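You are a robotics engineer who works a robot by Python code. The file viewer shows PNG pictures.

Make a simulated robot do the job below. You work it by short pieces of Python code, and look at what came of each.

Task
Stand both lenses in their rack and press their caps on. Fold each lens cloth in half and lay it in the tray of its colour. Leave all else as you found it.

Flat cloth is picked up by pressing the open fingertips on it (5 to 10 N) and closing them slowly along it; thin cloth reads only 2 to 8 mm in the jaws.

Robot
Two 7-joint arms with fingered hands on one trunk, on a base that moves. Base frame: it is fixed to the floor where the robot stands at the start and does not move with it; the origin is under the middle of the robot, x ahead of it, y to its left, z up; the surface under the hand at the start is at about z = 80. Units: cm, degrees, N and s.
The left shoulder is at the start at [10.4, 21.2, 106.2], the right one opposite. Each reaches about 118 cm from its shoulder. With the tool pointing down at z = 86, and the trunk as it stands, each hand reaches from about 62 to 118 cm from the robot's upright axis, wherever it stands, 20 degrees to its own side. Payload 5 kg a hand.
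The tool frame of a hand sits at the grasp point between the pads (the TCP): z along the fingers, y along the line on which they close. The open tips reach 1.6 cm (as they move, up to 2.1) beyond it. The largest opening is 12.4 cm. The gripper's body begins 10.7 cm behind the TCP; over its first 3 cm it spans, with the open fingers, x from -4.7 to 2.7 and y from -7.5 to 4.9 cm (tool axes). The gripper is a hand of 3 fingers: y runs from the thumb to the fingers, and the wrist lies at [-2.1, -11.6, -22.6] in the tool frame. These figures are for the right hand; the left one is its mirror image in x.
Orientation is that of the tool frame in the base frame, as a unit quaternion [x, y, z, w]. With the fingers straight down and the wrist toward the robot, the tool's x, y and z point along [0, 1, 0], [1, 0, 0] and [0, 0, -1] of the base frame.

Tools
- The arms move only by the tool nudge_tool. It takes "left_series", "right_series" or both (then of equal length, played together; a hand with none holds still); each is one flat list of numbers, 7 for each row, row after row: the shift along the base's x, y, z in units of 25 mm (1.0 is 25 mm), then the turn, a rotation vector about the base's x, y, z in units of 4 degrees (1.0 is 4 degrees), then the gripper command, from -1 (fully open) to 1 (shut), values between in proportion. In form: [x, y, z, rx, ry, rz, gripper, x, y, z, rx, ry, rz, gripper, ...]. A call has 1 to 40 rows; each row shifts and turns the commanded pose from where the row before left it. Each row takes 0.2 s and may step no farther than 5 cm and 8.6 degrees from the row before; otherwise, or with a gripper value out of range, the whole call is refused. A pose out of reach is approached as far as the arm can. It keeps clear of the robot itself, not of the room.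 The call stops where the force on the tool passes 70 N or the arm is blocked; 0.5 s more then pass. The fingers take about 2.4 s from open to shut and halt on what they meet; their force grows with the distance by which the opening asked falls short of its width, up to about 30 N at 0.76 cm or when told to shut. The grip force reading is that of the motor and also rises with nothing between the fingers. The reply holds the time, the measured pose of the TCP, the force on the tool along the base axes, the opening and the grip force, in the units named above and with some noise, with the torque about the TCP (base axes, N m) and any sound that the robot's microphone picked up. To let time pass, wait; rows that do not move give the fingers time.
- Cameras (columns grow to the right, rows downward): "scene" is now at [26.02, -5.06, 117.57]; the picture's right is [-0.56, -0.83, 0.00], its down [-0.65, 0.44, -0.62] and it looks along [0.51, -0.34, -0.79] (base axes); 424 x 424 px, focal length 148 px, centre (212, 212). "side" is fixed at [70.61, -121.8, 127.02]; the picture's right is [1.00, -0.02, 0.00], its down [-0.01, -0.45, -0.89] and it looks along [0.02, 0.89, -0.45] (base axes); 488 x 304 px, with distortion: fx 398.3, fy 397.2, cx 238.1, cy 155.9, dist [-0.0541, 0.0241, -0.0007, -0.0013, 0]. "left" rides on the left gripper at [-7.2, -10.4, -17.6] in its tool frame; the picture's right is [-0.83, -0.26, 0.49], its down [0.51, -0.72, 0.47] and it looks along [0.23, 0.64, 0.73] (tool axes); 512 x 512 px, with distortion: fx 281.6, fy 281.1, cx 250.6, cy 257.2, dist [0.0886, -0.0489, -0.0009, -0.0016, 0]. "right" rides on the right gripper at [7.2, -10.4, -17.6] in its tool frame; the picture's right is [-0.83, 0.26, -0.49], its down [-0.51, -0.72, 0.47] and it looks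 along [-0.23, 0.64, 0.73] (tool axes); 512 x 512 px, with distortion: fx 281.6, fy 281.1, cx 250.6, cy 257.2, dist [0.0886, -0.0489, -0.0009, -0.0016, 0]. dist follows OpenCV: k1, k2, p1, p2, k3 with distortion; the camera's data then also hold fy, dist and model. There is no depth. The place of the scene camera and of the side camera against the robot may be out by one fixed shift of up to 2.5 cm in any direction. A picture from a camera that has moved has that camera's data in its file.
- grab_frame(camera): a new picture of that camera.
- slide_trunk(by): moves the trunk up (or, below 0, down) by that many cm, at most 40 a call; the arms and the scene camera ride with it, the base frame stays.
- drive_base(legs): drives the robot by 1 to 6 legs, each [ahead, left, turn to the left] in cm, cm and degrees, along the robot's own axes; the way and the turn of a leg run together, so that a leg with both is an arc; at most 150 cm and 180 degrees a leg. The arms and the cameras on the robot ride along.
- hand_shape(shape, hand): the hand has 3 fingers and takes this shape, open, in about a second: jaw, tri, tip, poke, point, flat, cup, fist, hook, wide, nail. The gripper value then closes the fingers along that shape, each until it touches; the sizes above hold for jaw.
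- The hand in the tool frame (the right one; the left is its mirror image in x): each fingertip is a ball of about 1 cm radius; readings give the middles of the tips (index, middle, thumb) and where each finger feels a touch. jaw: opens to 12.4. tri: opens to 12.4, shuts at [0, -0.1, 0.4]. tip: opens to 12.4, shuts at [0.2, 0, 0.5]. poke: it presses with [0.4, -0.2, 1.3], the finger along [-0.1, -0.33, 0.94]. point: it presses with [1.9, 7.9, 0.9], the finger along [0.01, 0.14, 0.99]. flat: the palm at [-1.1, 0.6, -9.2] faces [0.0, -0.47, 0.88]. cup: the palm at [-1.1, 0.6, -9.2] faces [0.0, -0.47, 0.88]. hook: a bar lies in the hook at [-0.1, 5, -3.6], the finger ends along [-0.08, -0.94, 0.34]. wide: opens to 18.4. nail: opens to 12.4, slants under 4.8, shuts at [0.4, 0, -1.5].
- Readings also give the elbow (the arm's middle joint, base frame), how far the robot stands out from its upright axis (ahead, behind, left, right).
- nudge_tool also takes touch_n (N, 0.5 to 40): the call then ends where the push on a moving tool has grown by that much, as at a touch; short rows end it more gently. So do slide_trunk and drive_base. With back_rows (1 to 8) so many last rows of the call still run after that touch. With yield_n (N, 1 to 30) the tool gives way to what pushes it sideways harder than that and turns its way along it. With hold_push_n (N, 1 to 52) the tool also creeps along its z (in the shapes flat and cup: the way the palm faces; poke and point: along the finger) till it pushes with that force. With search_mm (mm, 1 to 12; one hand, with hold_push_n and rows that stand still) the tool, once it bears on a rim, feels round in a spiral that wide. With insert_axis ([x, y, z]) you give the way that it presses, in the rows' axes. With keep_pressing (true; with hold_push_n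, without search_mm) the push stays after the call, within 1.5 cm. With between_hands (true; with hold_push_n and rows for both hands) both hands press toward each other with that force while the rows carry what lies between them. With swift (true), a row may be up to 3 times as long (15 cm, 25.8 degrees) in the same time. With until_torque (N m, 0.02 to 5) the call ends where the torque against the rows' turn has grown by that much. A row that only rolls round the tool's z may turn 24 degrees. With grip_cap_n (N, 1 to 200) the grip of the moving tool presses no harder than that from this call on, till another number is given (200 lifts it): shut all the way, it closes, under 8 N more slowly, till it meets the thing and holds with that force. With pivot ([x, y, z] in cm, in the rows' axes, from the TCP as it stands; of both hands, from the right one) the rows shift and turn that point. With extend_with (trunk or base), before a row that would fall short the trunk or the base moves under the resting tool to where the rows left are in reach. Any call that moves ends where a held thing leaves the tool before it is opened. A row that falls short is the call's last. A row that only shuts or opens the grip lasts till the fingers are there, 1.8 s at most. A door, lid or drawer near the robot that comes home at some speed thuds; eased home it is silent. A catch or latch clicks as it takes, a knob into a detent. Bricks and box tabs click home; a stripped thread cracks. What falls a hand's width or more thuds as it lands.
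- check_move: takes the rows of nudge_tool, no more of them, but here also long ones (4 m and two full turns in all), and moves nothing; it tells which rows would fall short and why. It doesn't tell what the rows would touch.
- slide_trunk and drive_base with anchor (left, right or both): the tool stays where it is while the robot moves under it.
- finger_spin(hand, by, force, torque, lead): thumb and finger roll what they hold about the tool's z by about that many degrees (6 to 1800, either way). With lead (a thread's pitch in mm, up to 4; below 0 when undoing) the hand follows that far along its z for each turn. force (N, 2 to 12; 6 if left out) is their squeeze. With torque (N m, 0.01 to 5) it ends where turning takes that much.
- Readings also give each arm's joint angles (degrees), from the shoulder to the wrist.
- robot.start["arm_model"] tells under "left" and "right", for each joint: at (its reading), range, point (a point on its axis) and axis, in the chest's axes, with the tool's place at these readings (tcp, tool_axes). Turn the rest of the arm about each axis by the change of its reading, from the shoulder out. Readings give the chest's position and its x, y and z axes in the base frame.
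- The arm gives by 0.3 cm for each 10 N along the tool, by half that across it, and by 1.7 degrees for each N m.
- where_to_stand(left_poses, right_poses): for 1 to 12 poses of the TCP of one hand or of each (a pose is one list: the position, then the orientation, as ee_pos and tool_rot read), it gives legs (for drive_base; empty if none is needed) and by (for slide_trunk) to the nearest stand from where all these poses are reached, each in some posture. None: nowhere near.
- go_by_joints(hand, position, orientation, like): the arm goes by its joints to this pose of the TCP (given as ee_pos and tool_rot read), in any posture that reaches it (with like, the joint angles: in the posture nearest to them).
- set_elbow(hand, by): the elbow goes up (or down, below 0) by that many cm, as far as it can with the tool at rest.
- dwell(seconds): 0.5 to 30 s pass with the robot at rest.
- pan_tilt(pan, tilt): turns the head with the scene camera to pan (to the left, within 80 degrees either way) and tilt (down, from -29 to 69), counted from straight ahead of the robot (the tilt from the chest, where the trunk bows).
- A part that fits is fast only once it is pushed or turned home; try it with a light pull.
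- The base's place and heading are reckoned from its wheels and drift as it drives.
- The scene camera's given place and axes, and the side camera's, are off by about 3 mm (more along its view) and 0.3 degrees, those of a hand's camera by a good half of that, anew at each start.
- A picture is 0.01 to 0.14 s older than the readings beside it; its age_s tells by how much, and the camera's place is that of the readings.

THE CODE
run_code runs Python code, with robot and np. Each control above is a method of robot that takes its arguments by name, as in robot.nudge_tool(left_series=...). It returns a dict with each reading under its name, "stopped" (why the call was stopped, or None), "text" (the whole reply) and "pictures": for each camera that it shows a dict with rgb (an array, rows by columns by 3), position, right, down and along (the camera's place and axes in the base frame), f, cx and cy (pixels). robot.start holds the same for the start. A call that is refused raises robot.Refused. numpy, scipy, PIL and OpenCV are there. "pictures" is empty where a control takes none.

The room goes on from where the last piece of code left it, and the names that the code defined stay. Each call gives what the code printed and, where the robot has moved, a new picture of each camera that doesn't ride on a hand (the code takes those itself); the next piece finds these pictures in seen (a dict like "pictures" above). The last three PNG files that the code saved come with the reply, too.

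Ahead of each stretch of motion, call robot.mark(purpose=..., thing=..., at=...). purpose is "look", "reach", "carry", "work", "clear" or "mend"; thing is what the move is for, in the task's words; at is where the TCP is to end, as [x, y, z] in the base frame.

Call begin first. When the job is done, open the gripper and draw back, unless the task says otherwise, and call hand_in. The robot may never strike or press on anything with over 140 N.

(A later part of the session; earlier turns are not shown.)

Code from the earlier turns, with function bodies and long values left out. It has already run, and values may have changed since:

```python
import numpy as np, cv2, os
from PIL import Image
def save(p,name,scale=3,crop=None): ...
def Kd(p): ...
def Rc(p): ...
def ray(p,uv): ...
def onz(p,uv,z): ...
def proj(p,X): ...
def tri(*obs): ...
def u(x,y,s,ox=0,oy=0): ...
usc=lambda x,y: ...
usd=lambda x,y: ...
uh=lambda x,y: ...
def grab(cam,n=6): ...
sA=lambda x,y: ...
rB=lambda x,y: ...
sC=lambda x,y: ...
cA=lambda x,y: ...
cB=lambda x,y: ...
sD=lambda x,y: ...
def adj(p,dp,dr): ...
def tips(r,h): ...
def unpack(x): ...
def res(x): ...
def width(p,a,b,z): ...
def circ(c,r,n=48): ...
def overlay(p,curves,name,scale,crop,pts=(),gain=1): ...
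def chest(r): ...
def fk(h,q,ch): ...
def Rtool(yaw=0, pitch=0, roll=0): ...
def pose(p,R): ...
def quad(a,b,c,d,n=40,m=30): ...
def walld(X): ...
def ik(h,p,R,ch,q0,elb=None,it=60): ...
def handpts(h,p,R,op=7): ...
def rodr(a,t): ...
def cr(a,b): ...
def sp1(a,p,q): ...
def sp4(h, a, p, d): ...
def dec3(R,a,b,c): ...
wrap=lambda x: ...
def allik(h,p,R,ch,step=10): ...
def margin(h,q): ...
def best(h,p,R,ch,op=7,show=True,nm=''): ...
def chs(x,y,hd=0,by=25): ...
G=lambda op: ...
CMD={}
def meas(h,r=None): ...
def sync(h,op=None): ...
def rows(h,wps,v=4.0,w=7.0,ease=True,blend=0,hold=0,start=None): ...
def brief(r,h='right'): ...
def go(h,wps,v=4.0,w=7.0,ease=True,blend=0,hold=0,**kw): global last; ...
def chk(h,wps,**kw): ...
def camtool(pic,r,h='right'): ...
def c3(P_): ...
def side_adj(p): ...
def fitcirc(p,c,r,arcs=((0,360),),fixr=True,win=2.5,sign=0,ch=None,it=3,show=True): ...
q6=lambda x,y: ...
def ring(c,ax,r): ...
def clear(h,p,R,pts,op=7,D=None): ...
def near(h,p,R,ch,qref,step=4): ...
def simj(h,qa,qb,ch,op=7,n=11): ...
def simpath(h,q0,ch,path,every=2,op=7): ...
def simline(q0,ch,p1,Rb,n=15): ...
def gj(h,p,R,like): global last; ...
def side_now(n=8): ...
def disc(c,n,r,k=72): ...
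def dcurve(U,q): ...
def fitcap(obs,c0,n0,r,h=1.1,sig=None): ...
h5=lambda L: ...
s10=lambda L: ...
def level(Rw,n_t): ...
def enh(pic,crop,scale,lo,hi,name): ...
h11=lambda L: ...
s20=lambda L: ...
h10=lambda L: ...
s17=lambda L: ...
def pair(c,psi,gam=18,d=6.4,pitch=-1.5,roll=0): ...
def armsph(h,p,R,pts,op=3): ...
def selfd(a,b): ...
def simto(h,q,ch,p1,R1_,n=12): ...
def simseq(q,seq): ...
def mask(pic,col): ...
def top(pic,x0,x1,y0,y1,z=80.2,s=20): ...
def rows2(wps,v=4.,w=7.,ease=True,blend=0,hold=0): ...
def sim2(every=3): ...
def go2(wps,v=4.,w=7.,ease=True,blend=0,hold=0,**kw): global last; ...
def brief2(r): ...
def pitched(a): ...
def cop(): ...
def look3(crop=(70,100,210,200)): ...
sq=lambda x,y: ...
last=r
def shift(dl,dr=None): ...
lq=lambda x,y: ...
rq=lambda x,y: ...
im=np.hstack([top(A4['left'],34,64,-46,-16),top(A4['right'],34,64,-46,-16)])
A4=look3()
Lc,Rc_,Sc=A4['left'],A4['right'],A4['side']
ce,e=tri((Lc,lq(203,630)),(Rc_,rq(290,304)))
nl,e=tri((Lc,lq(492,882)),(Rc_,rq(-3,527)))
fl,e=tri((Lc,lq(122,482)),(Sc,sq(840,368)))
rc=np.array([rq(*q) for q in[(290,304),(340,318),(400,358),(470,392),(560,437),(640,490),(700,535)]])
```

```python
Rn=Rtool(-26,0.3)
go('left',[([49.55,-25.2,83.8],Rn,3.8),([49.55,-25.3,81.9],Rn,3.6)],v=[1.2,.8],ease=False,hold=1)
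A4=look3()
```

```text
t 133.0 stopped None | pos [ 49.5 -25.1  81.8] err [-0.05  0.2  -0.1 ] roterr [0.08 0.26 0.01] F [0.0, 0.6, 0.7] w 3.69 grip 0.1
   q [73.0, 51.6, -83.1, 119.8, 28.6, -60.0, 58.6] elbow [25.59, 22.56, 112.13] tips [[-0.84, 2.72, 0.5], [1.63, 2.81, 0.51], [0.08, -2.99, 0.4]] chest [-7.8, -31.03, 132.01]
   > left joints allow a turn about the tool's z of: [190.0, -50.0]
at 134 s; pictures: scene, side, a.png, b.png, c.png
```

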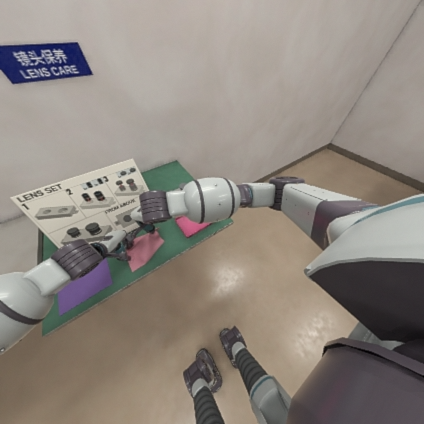

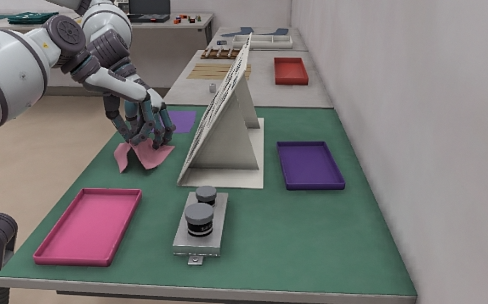

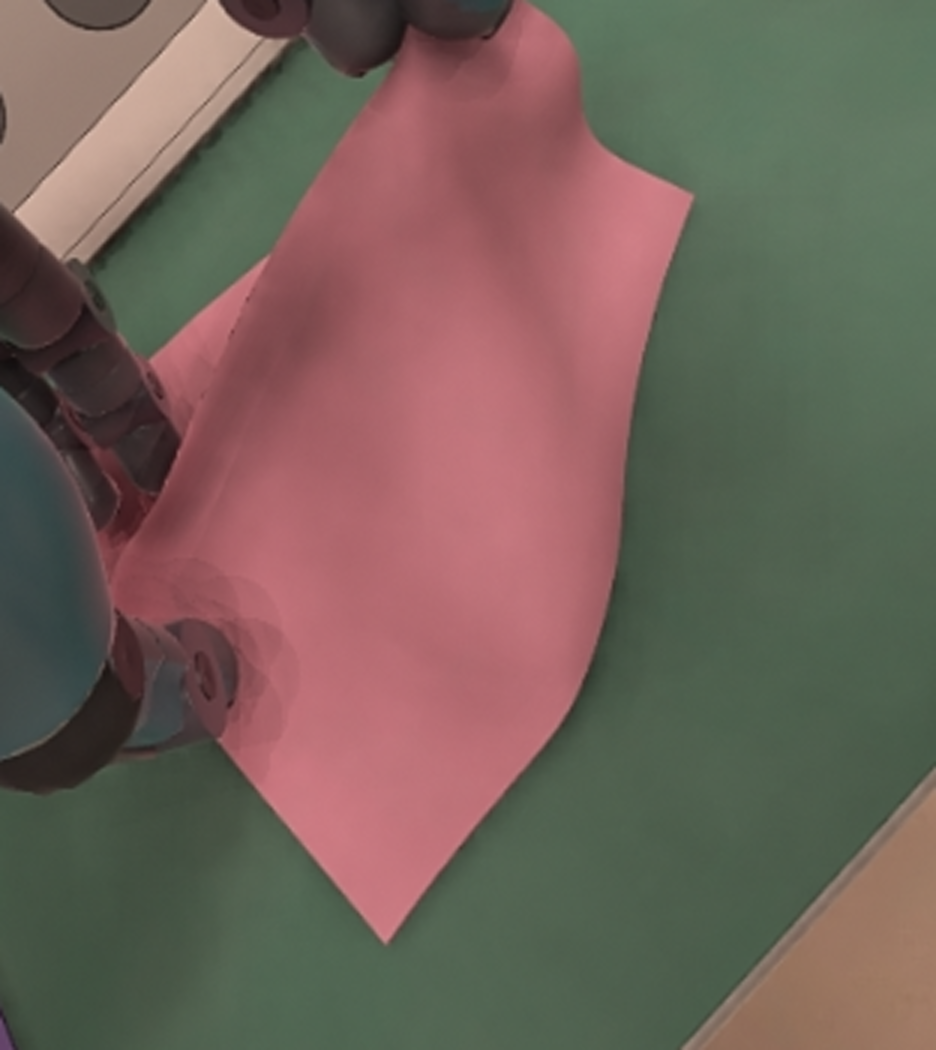

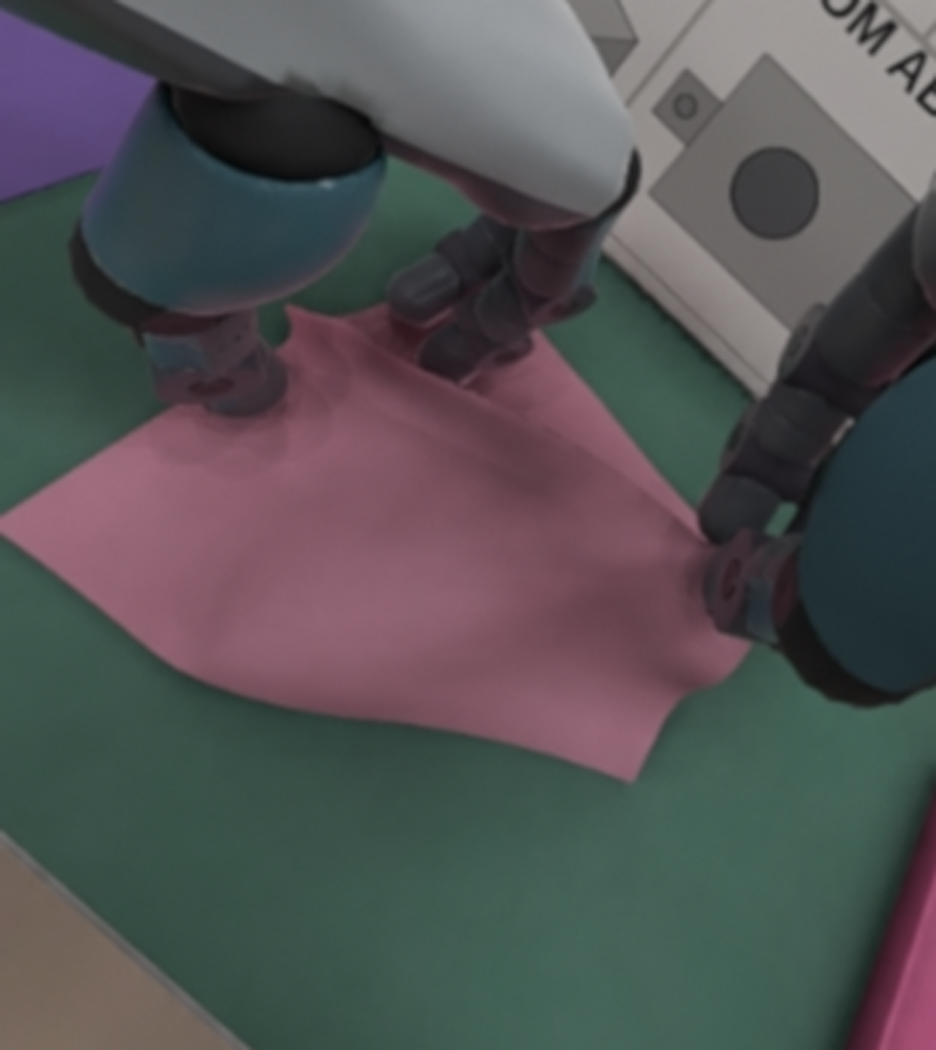

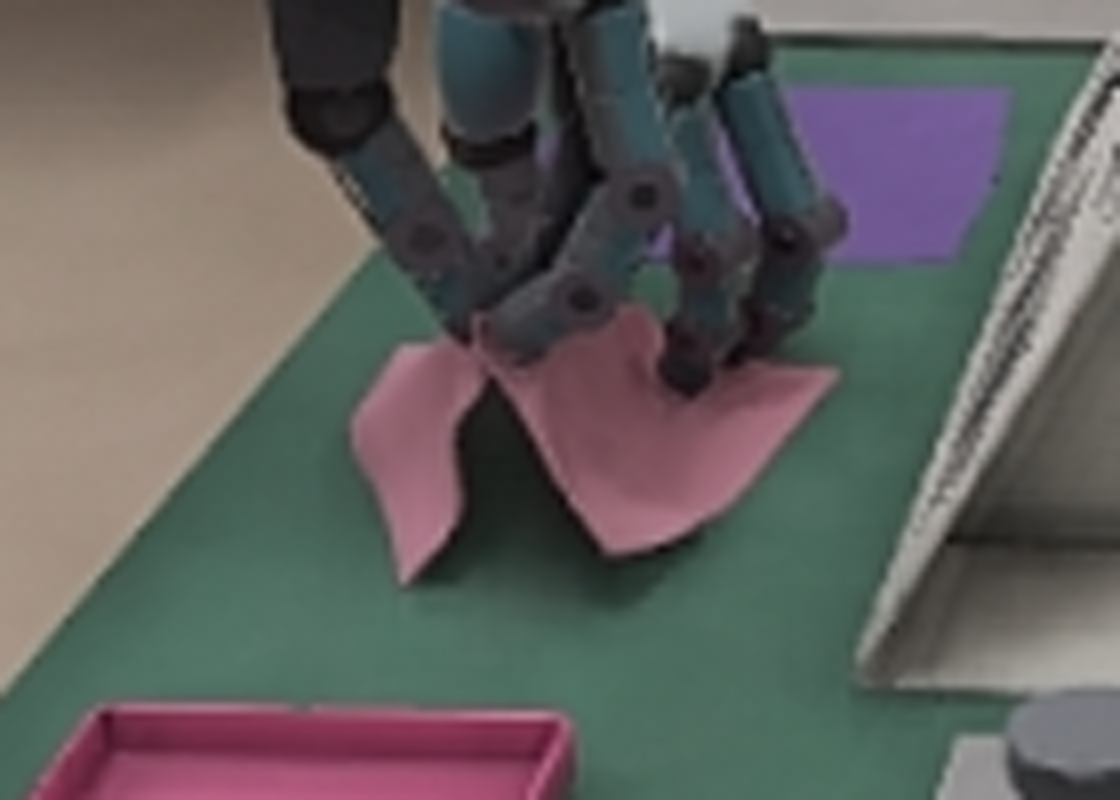

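```python
s=[0,0,0,0,0,0,G(2.2),0,0,-.15/2.5,0,0,0,1,0,0,0,0,0,0,1,0,0,0,0,0,0,1]
r=robot.nudge_tool(left_series=s,grip_cap_n=15);last=r;CMD['left'][0]=CMD['left'][0]+[0,0,-.15];CMD['left'][2]=0;brief(r,'left')
if r['stopped']: sync('left')
A4=look3()
```

```text
t 137.7 stopped None | pos [ 49.5  -25.2   81.74] err [-0.05  0.1  -0.01] roterr [0.08 0.26 0.01] F [0.4, -0.3, 0.6] w 0.68 grip 0.0
   q [72.9, 51.7, -83.1, 119.8, 28.5, -59.9, 58.6] elbow [25.59, 22.56, 112.13] tips [[-0.98, 0.94, 0.45], [1.52, 1.05, 0.58], [-0.07, -1.8, 0.25]] chest [-7.82, -31.02, 132.01]
   > left_mean force: [0.12, 0.03, 0.0]
   > right_mean force: [-0.02, 0.14, -0.29]
   > left joints allow a turn about the tool's z of: [190.0, -50.0]
at 139 s; pictures: scene, side, a.png, b.png, c.png
```

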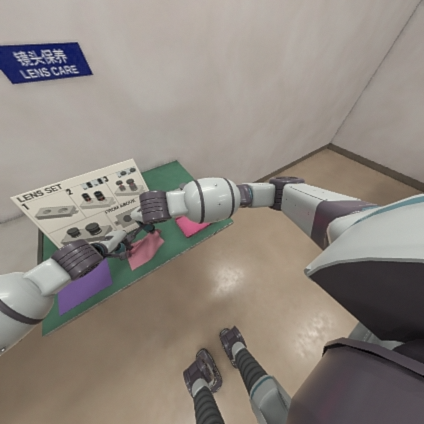

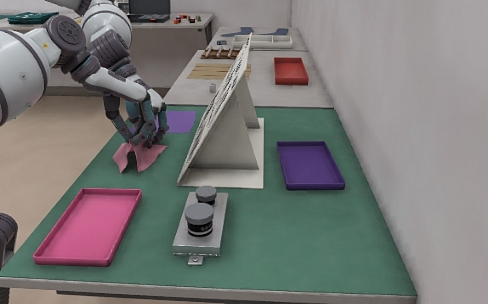

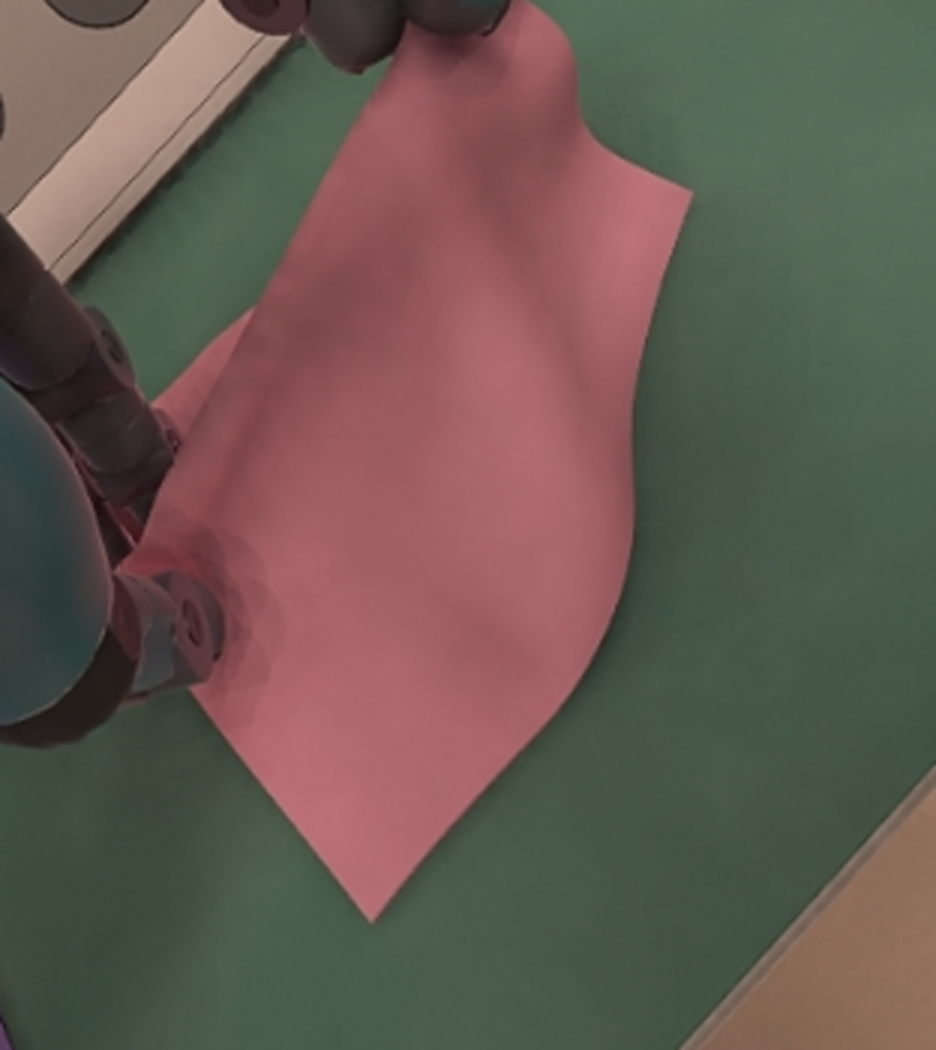

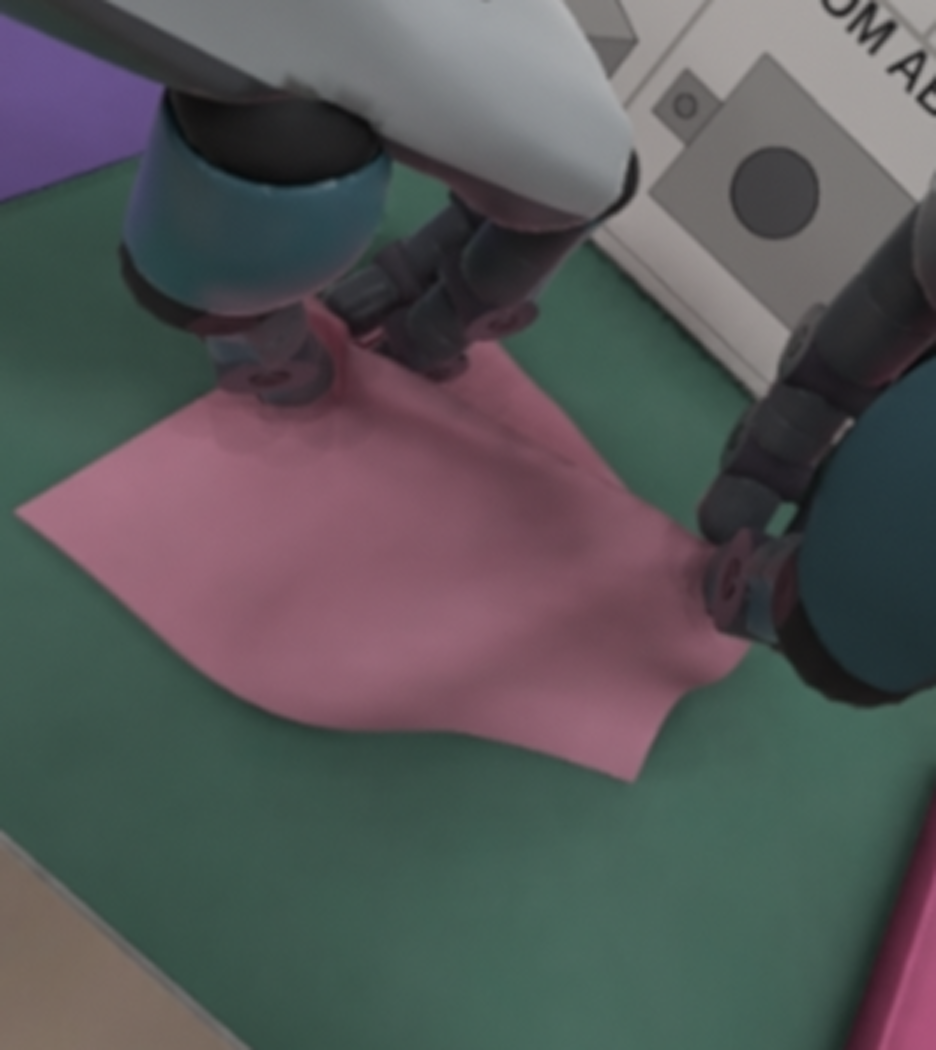

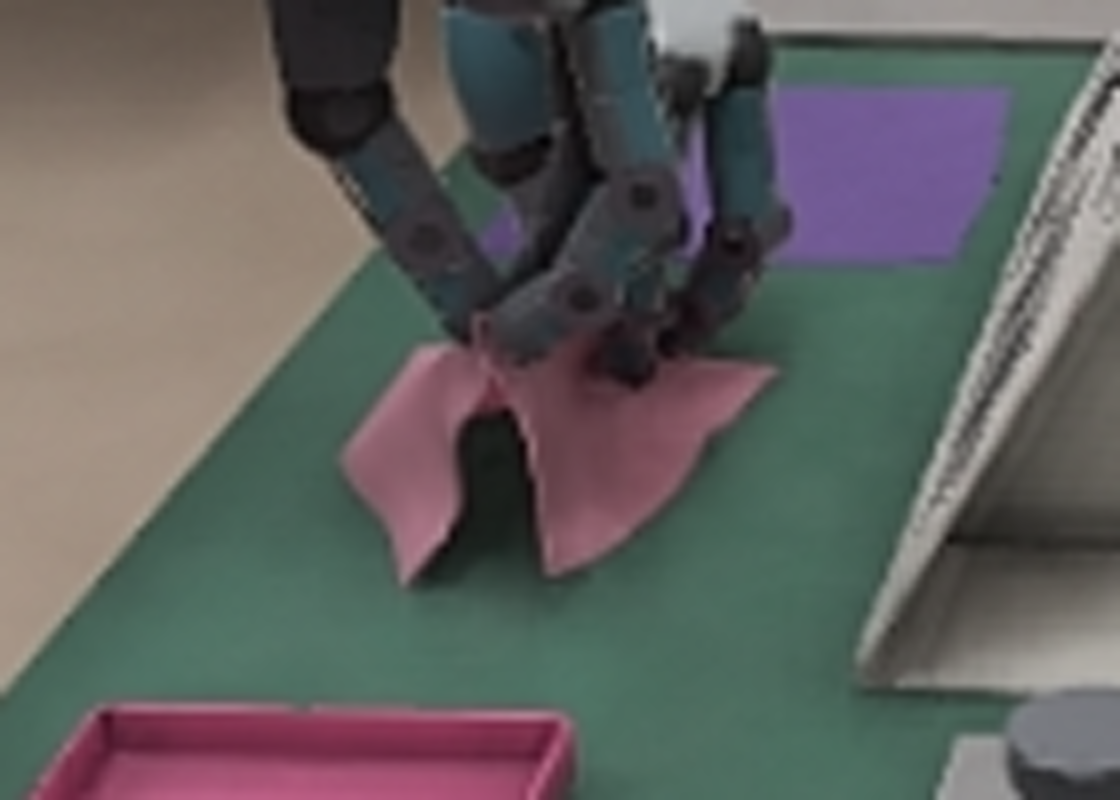

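```python
r=robot.nudge_tool(left_series=[0,0,0,0,0,0,1]*3,grip_cap_n=18);last=r;brief(r,'left')
A4=look3()
```

```text
t 141.6 stopped None | pos [ 49.51 -25.19  81.73] err [-0.04  0.11 -0.02] roterr [0.14 0.17 0.01] F [-0.2, -0.2, 1.0] w 0.0 grip 18.0
   q [72.9, 51.6, -83.1, 119.7, 28.5, -59.9, 58.6] elbow [25.59, 22.56, 112.13] tips [[-1.11, 0.3, 0.51], [1.54, 0.21, 0.49], [-0.07, -1.31, 0.42]] chest [-7.83, -31.01, 132.01]
   > left_mean force: [0.46, 0.14, 1.87]
   > right_mean force: [0.1, 0.84, -0.66]
   > left joints allow a turn about the tool's z of: [190.0, -50.0]
at 143 s; pictures: scene, side, a.png, b.png, c.png
```

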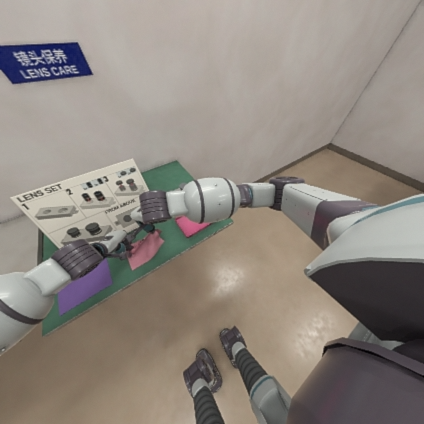

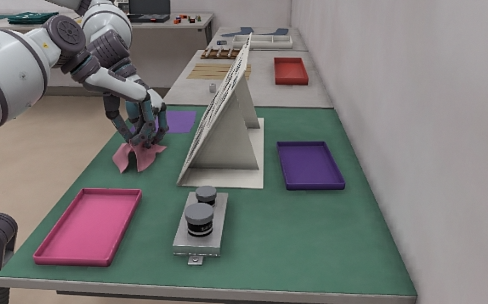

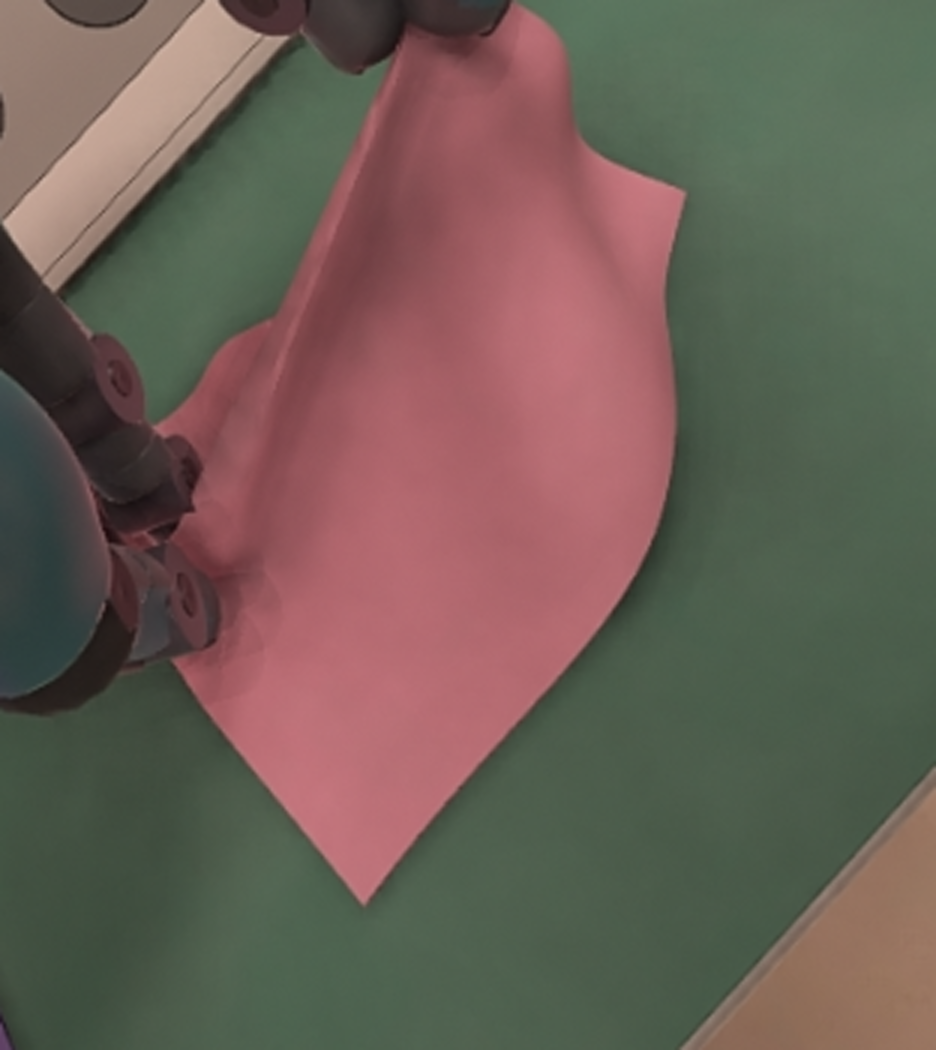

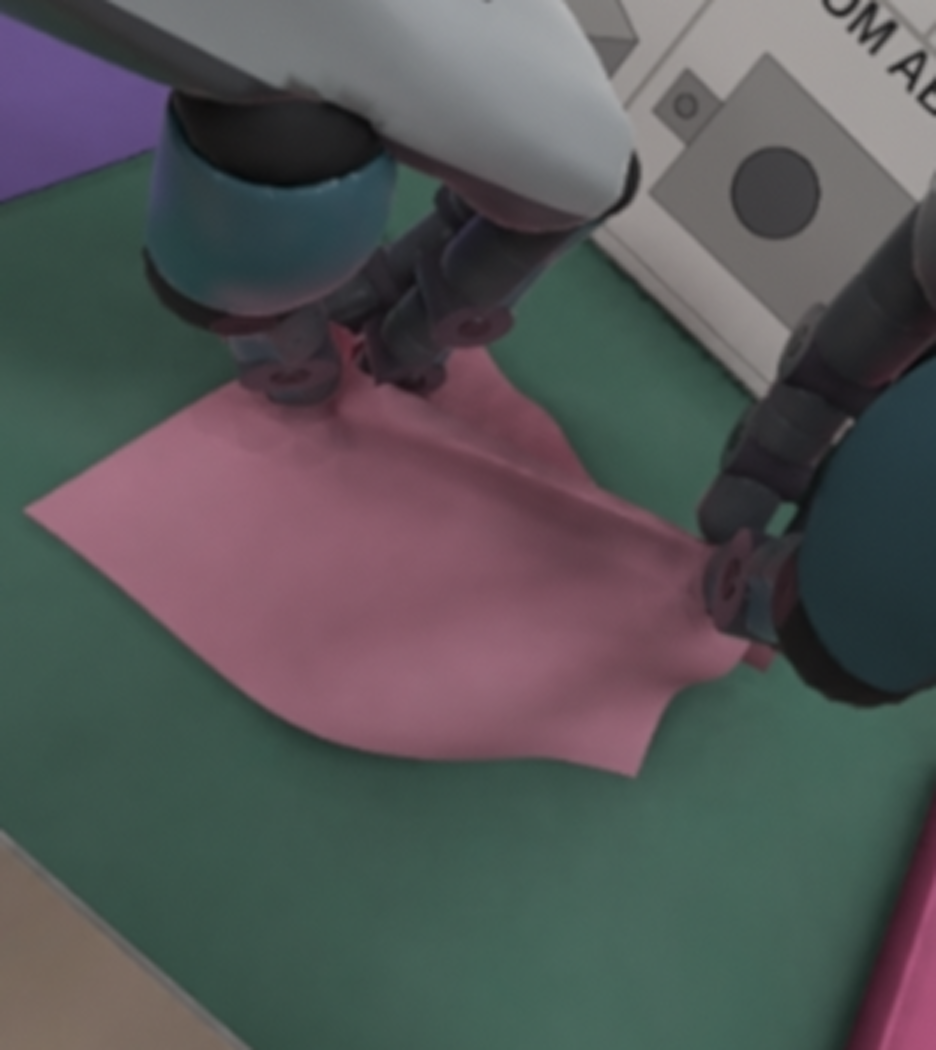

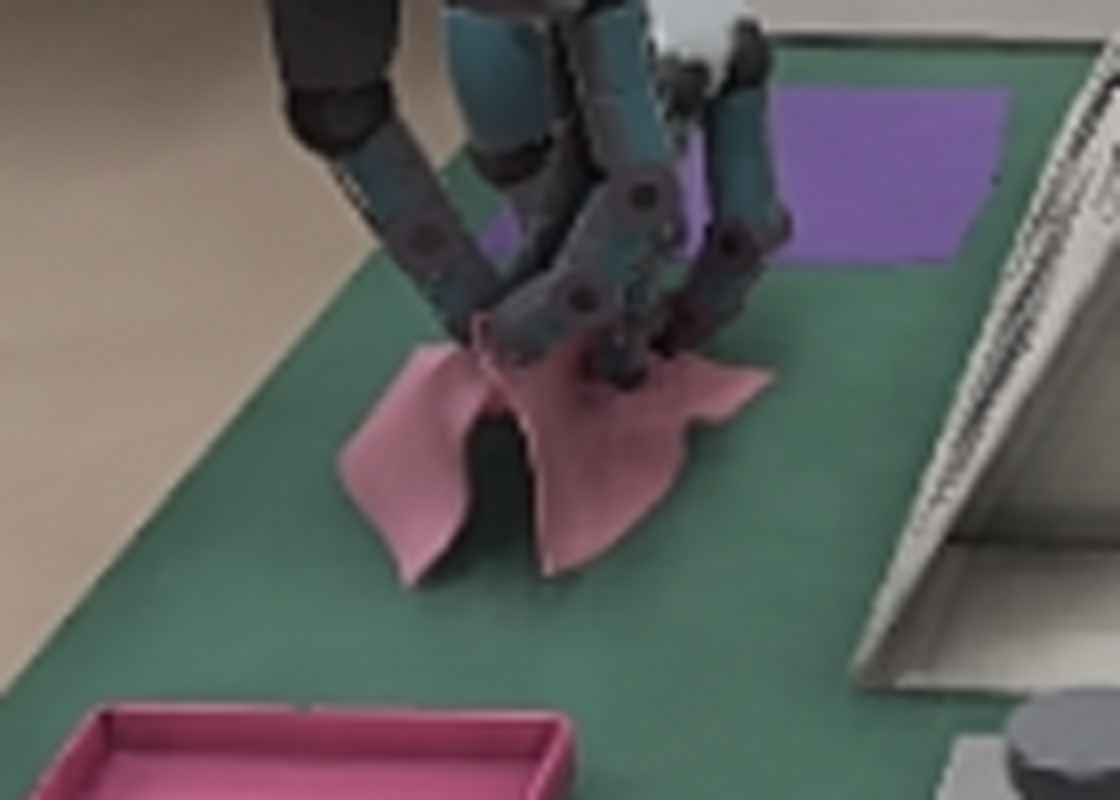

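```python
robot.mark(purpose="work",thing="pink lens cloth",at=[48.4,-37.8,92.8])
pl,Rl_=CMD['left'][:2];pr_,Rr_=CMD['right'][:2]
way=[({'left':(pl+[0,0,2.5],None),'right':(pr_+[0,0,.5],None)},0),({'left':(np.array([49.3,-24.7,91.2]),Rtool(-25,.3)),'right':(np.array([48.4,-37.85,92.6]),Rtool(15,.3))},0)]
go2(way,v=[.8,1.2],ease=False,hold=2)
def look4(crop=(60,90,210,200),s=8):
    A={c:grab(c,3) for c in('left','right')}
    Image.fromarray(np.hstack([cv2.resize(A['left']['rgb'][100:500,180:512],None,fx=2.4,fy=2.4,interpolation=cv2.INTER_CUBIC),cv2.resize(A['right']['rgb'][100:500,0:332],None,fx=2.4,fy=2.4,interpolation=cv2.INTER_CUBIC)])).save('a.png')
    A['side']=side_now(4);save(A['side'],'c.png',s,crop);return A
A4=look4()
```

```text
t 145.1 stopped None
  left [ 49.21 -24.7   91.05] err [-0.09  0.   -0.15] F [-0.1, -0.2, 0.1] w 0.0 grip 17.8 q [ 80  54 -80 126  37 -66  58]
     tips [[-1.11, 0.3, 0.51], [1.54, 0.21, 0.49], [-0.07, -1.31, 0.42]] touch None
  right [ 48.32 -37.96  92.65] err [-0.08 -0.11  0.05] F [0.1, 0.7, 0.0] w 0.3 grip 14.8 q [ 70  40 -68 124  32 -80  55]
     tips [[0.68, 0.95, 0.38], [-1.6, 0.9, 0.36], [0.06, -0.69, 0.25]] touch None
   > left_mean force: [-0.39, -0.47, 0.15]
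   > right_mean force: [-0.05, 0.54, 0.4]
at 146 s; pictures: scene, side, a.png, c.png
```

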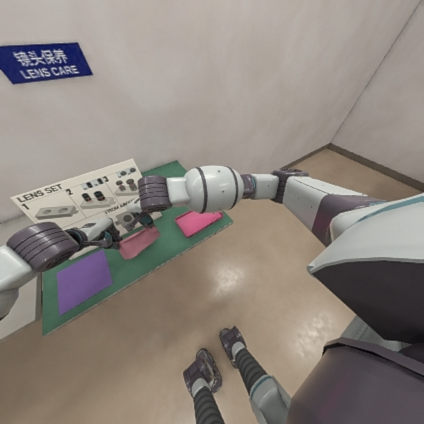

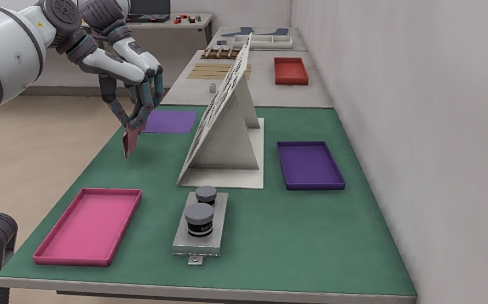

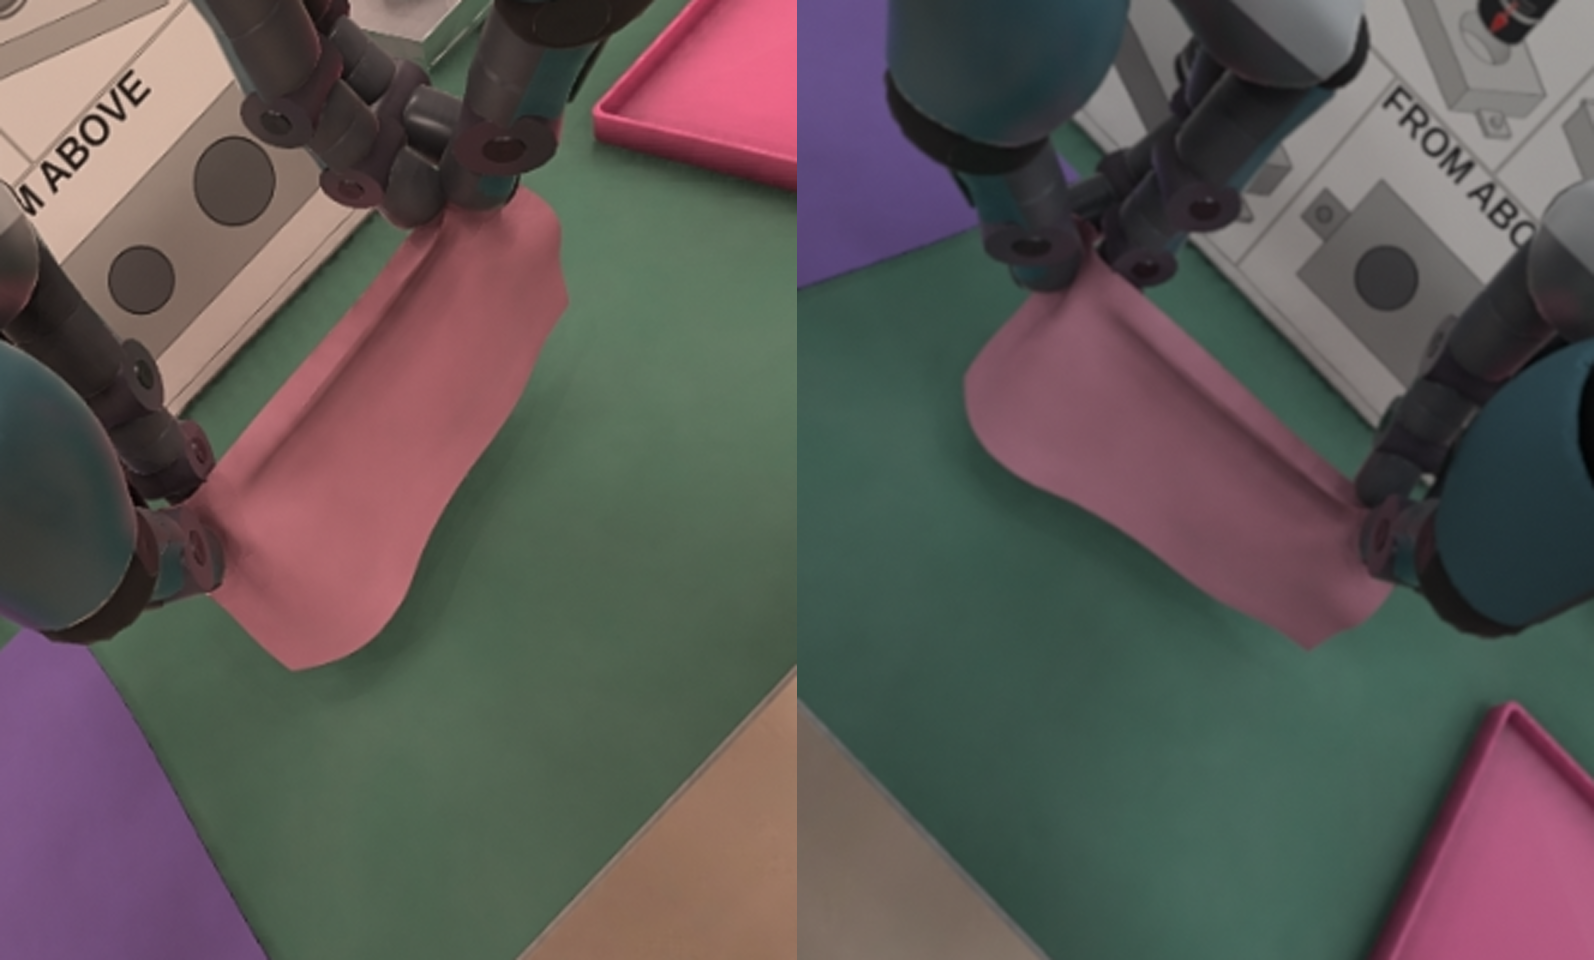

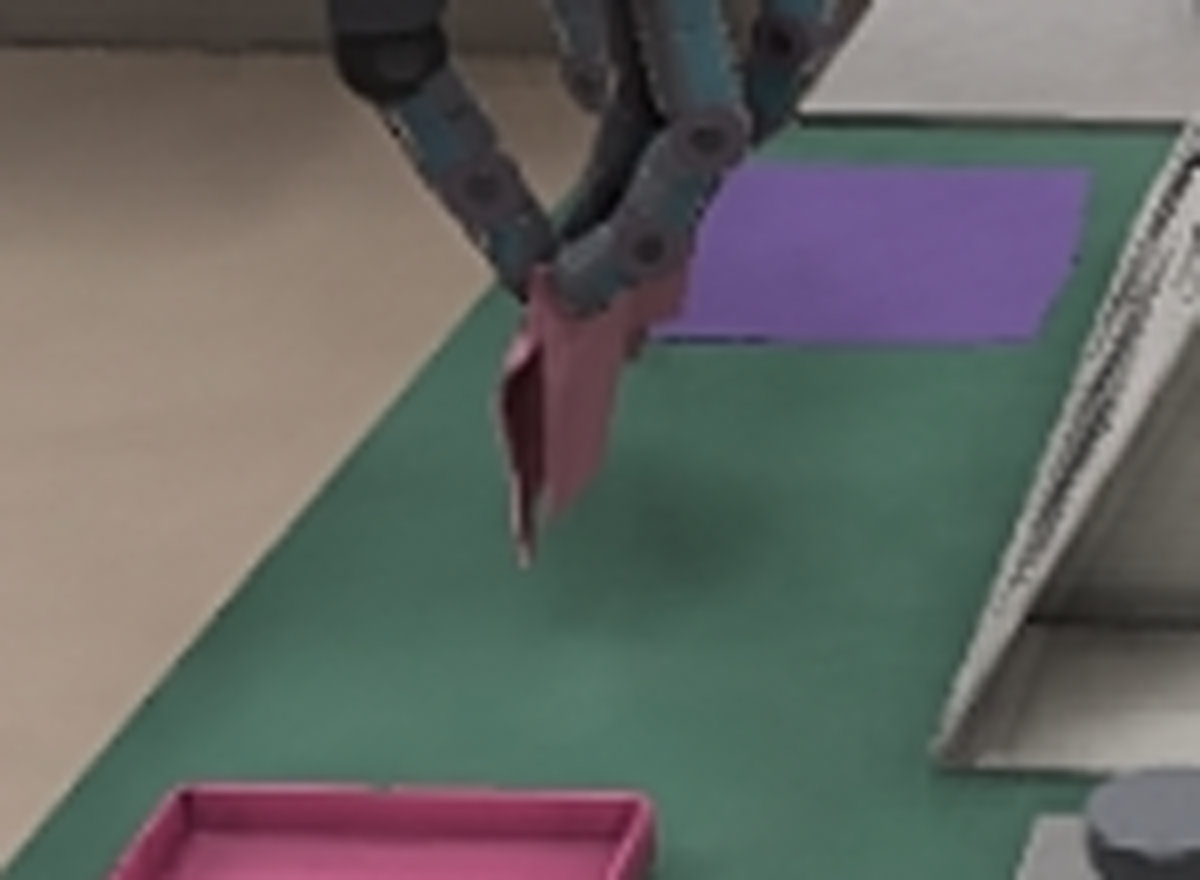

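```python
import inspect
A=look4((20,60,230,220),5)
S=grab('scene',4);save(S,'b.png',3,(0,0,424,424))
```

```text
at 150 s; pictures: a.png, c.png, b.png
```

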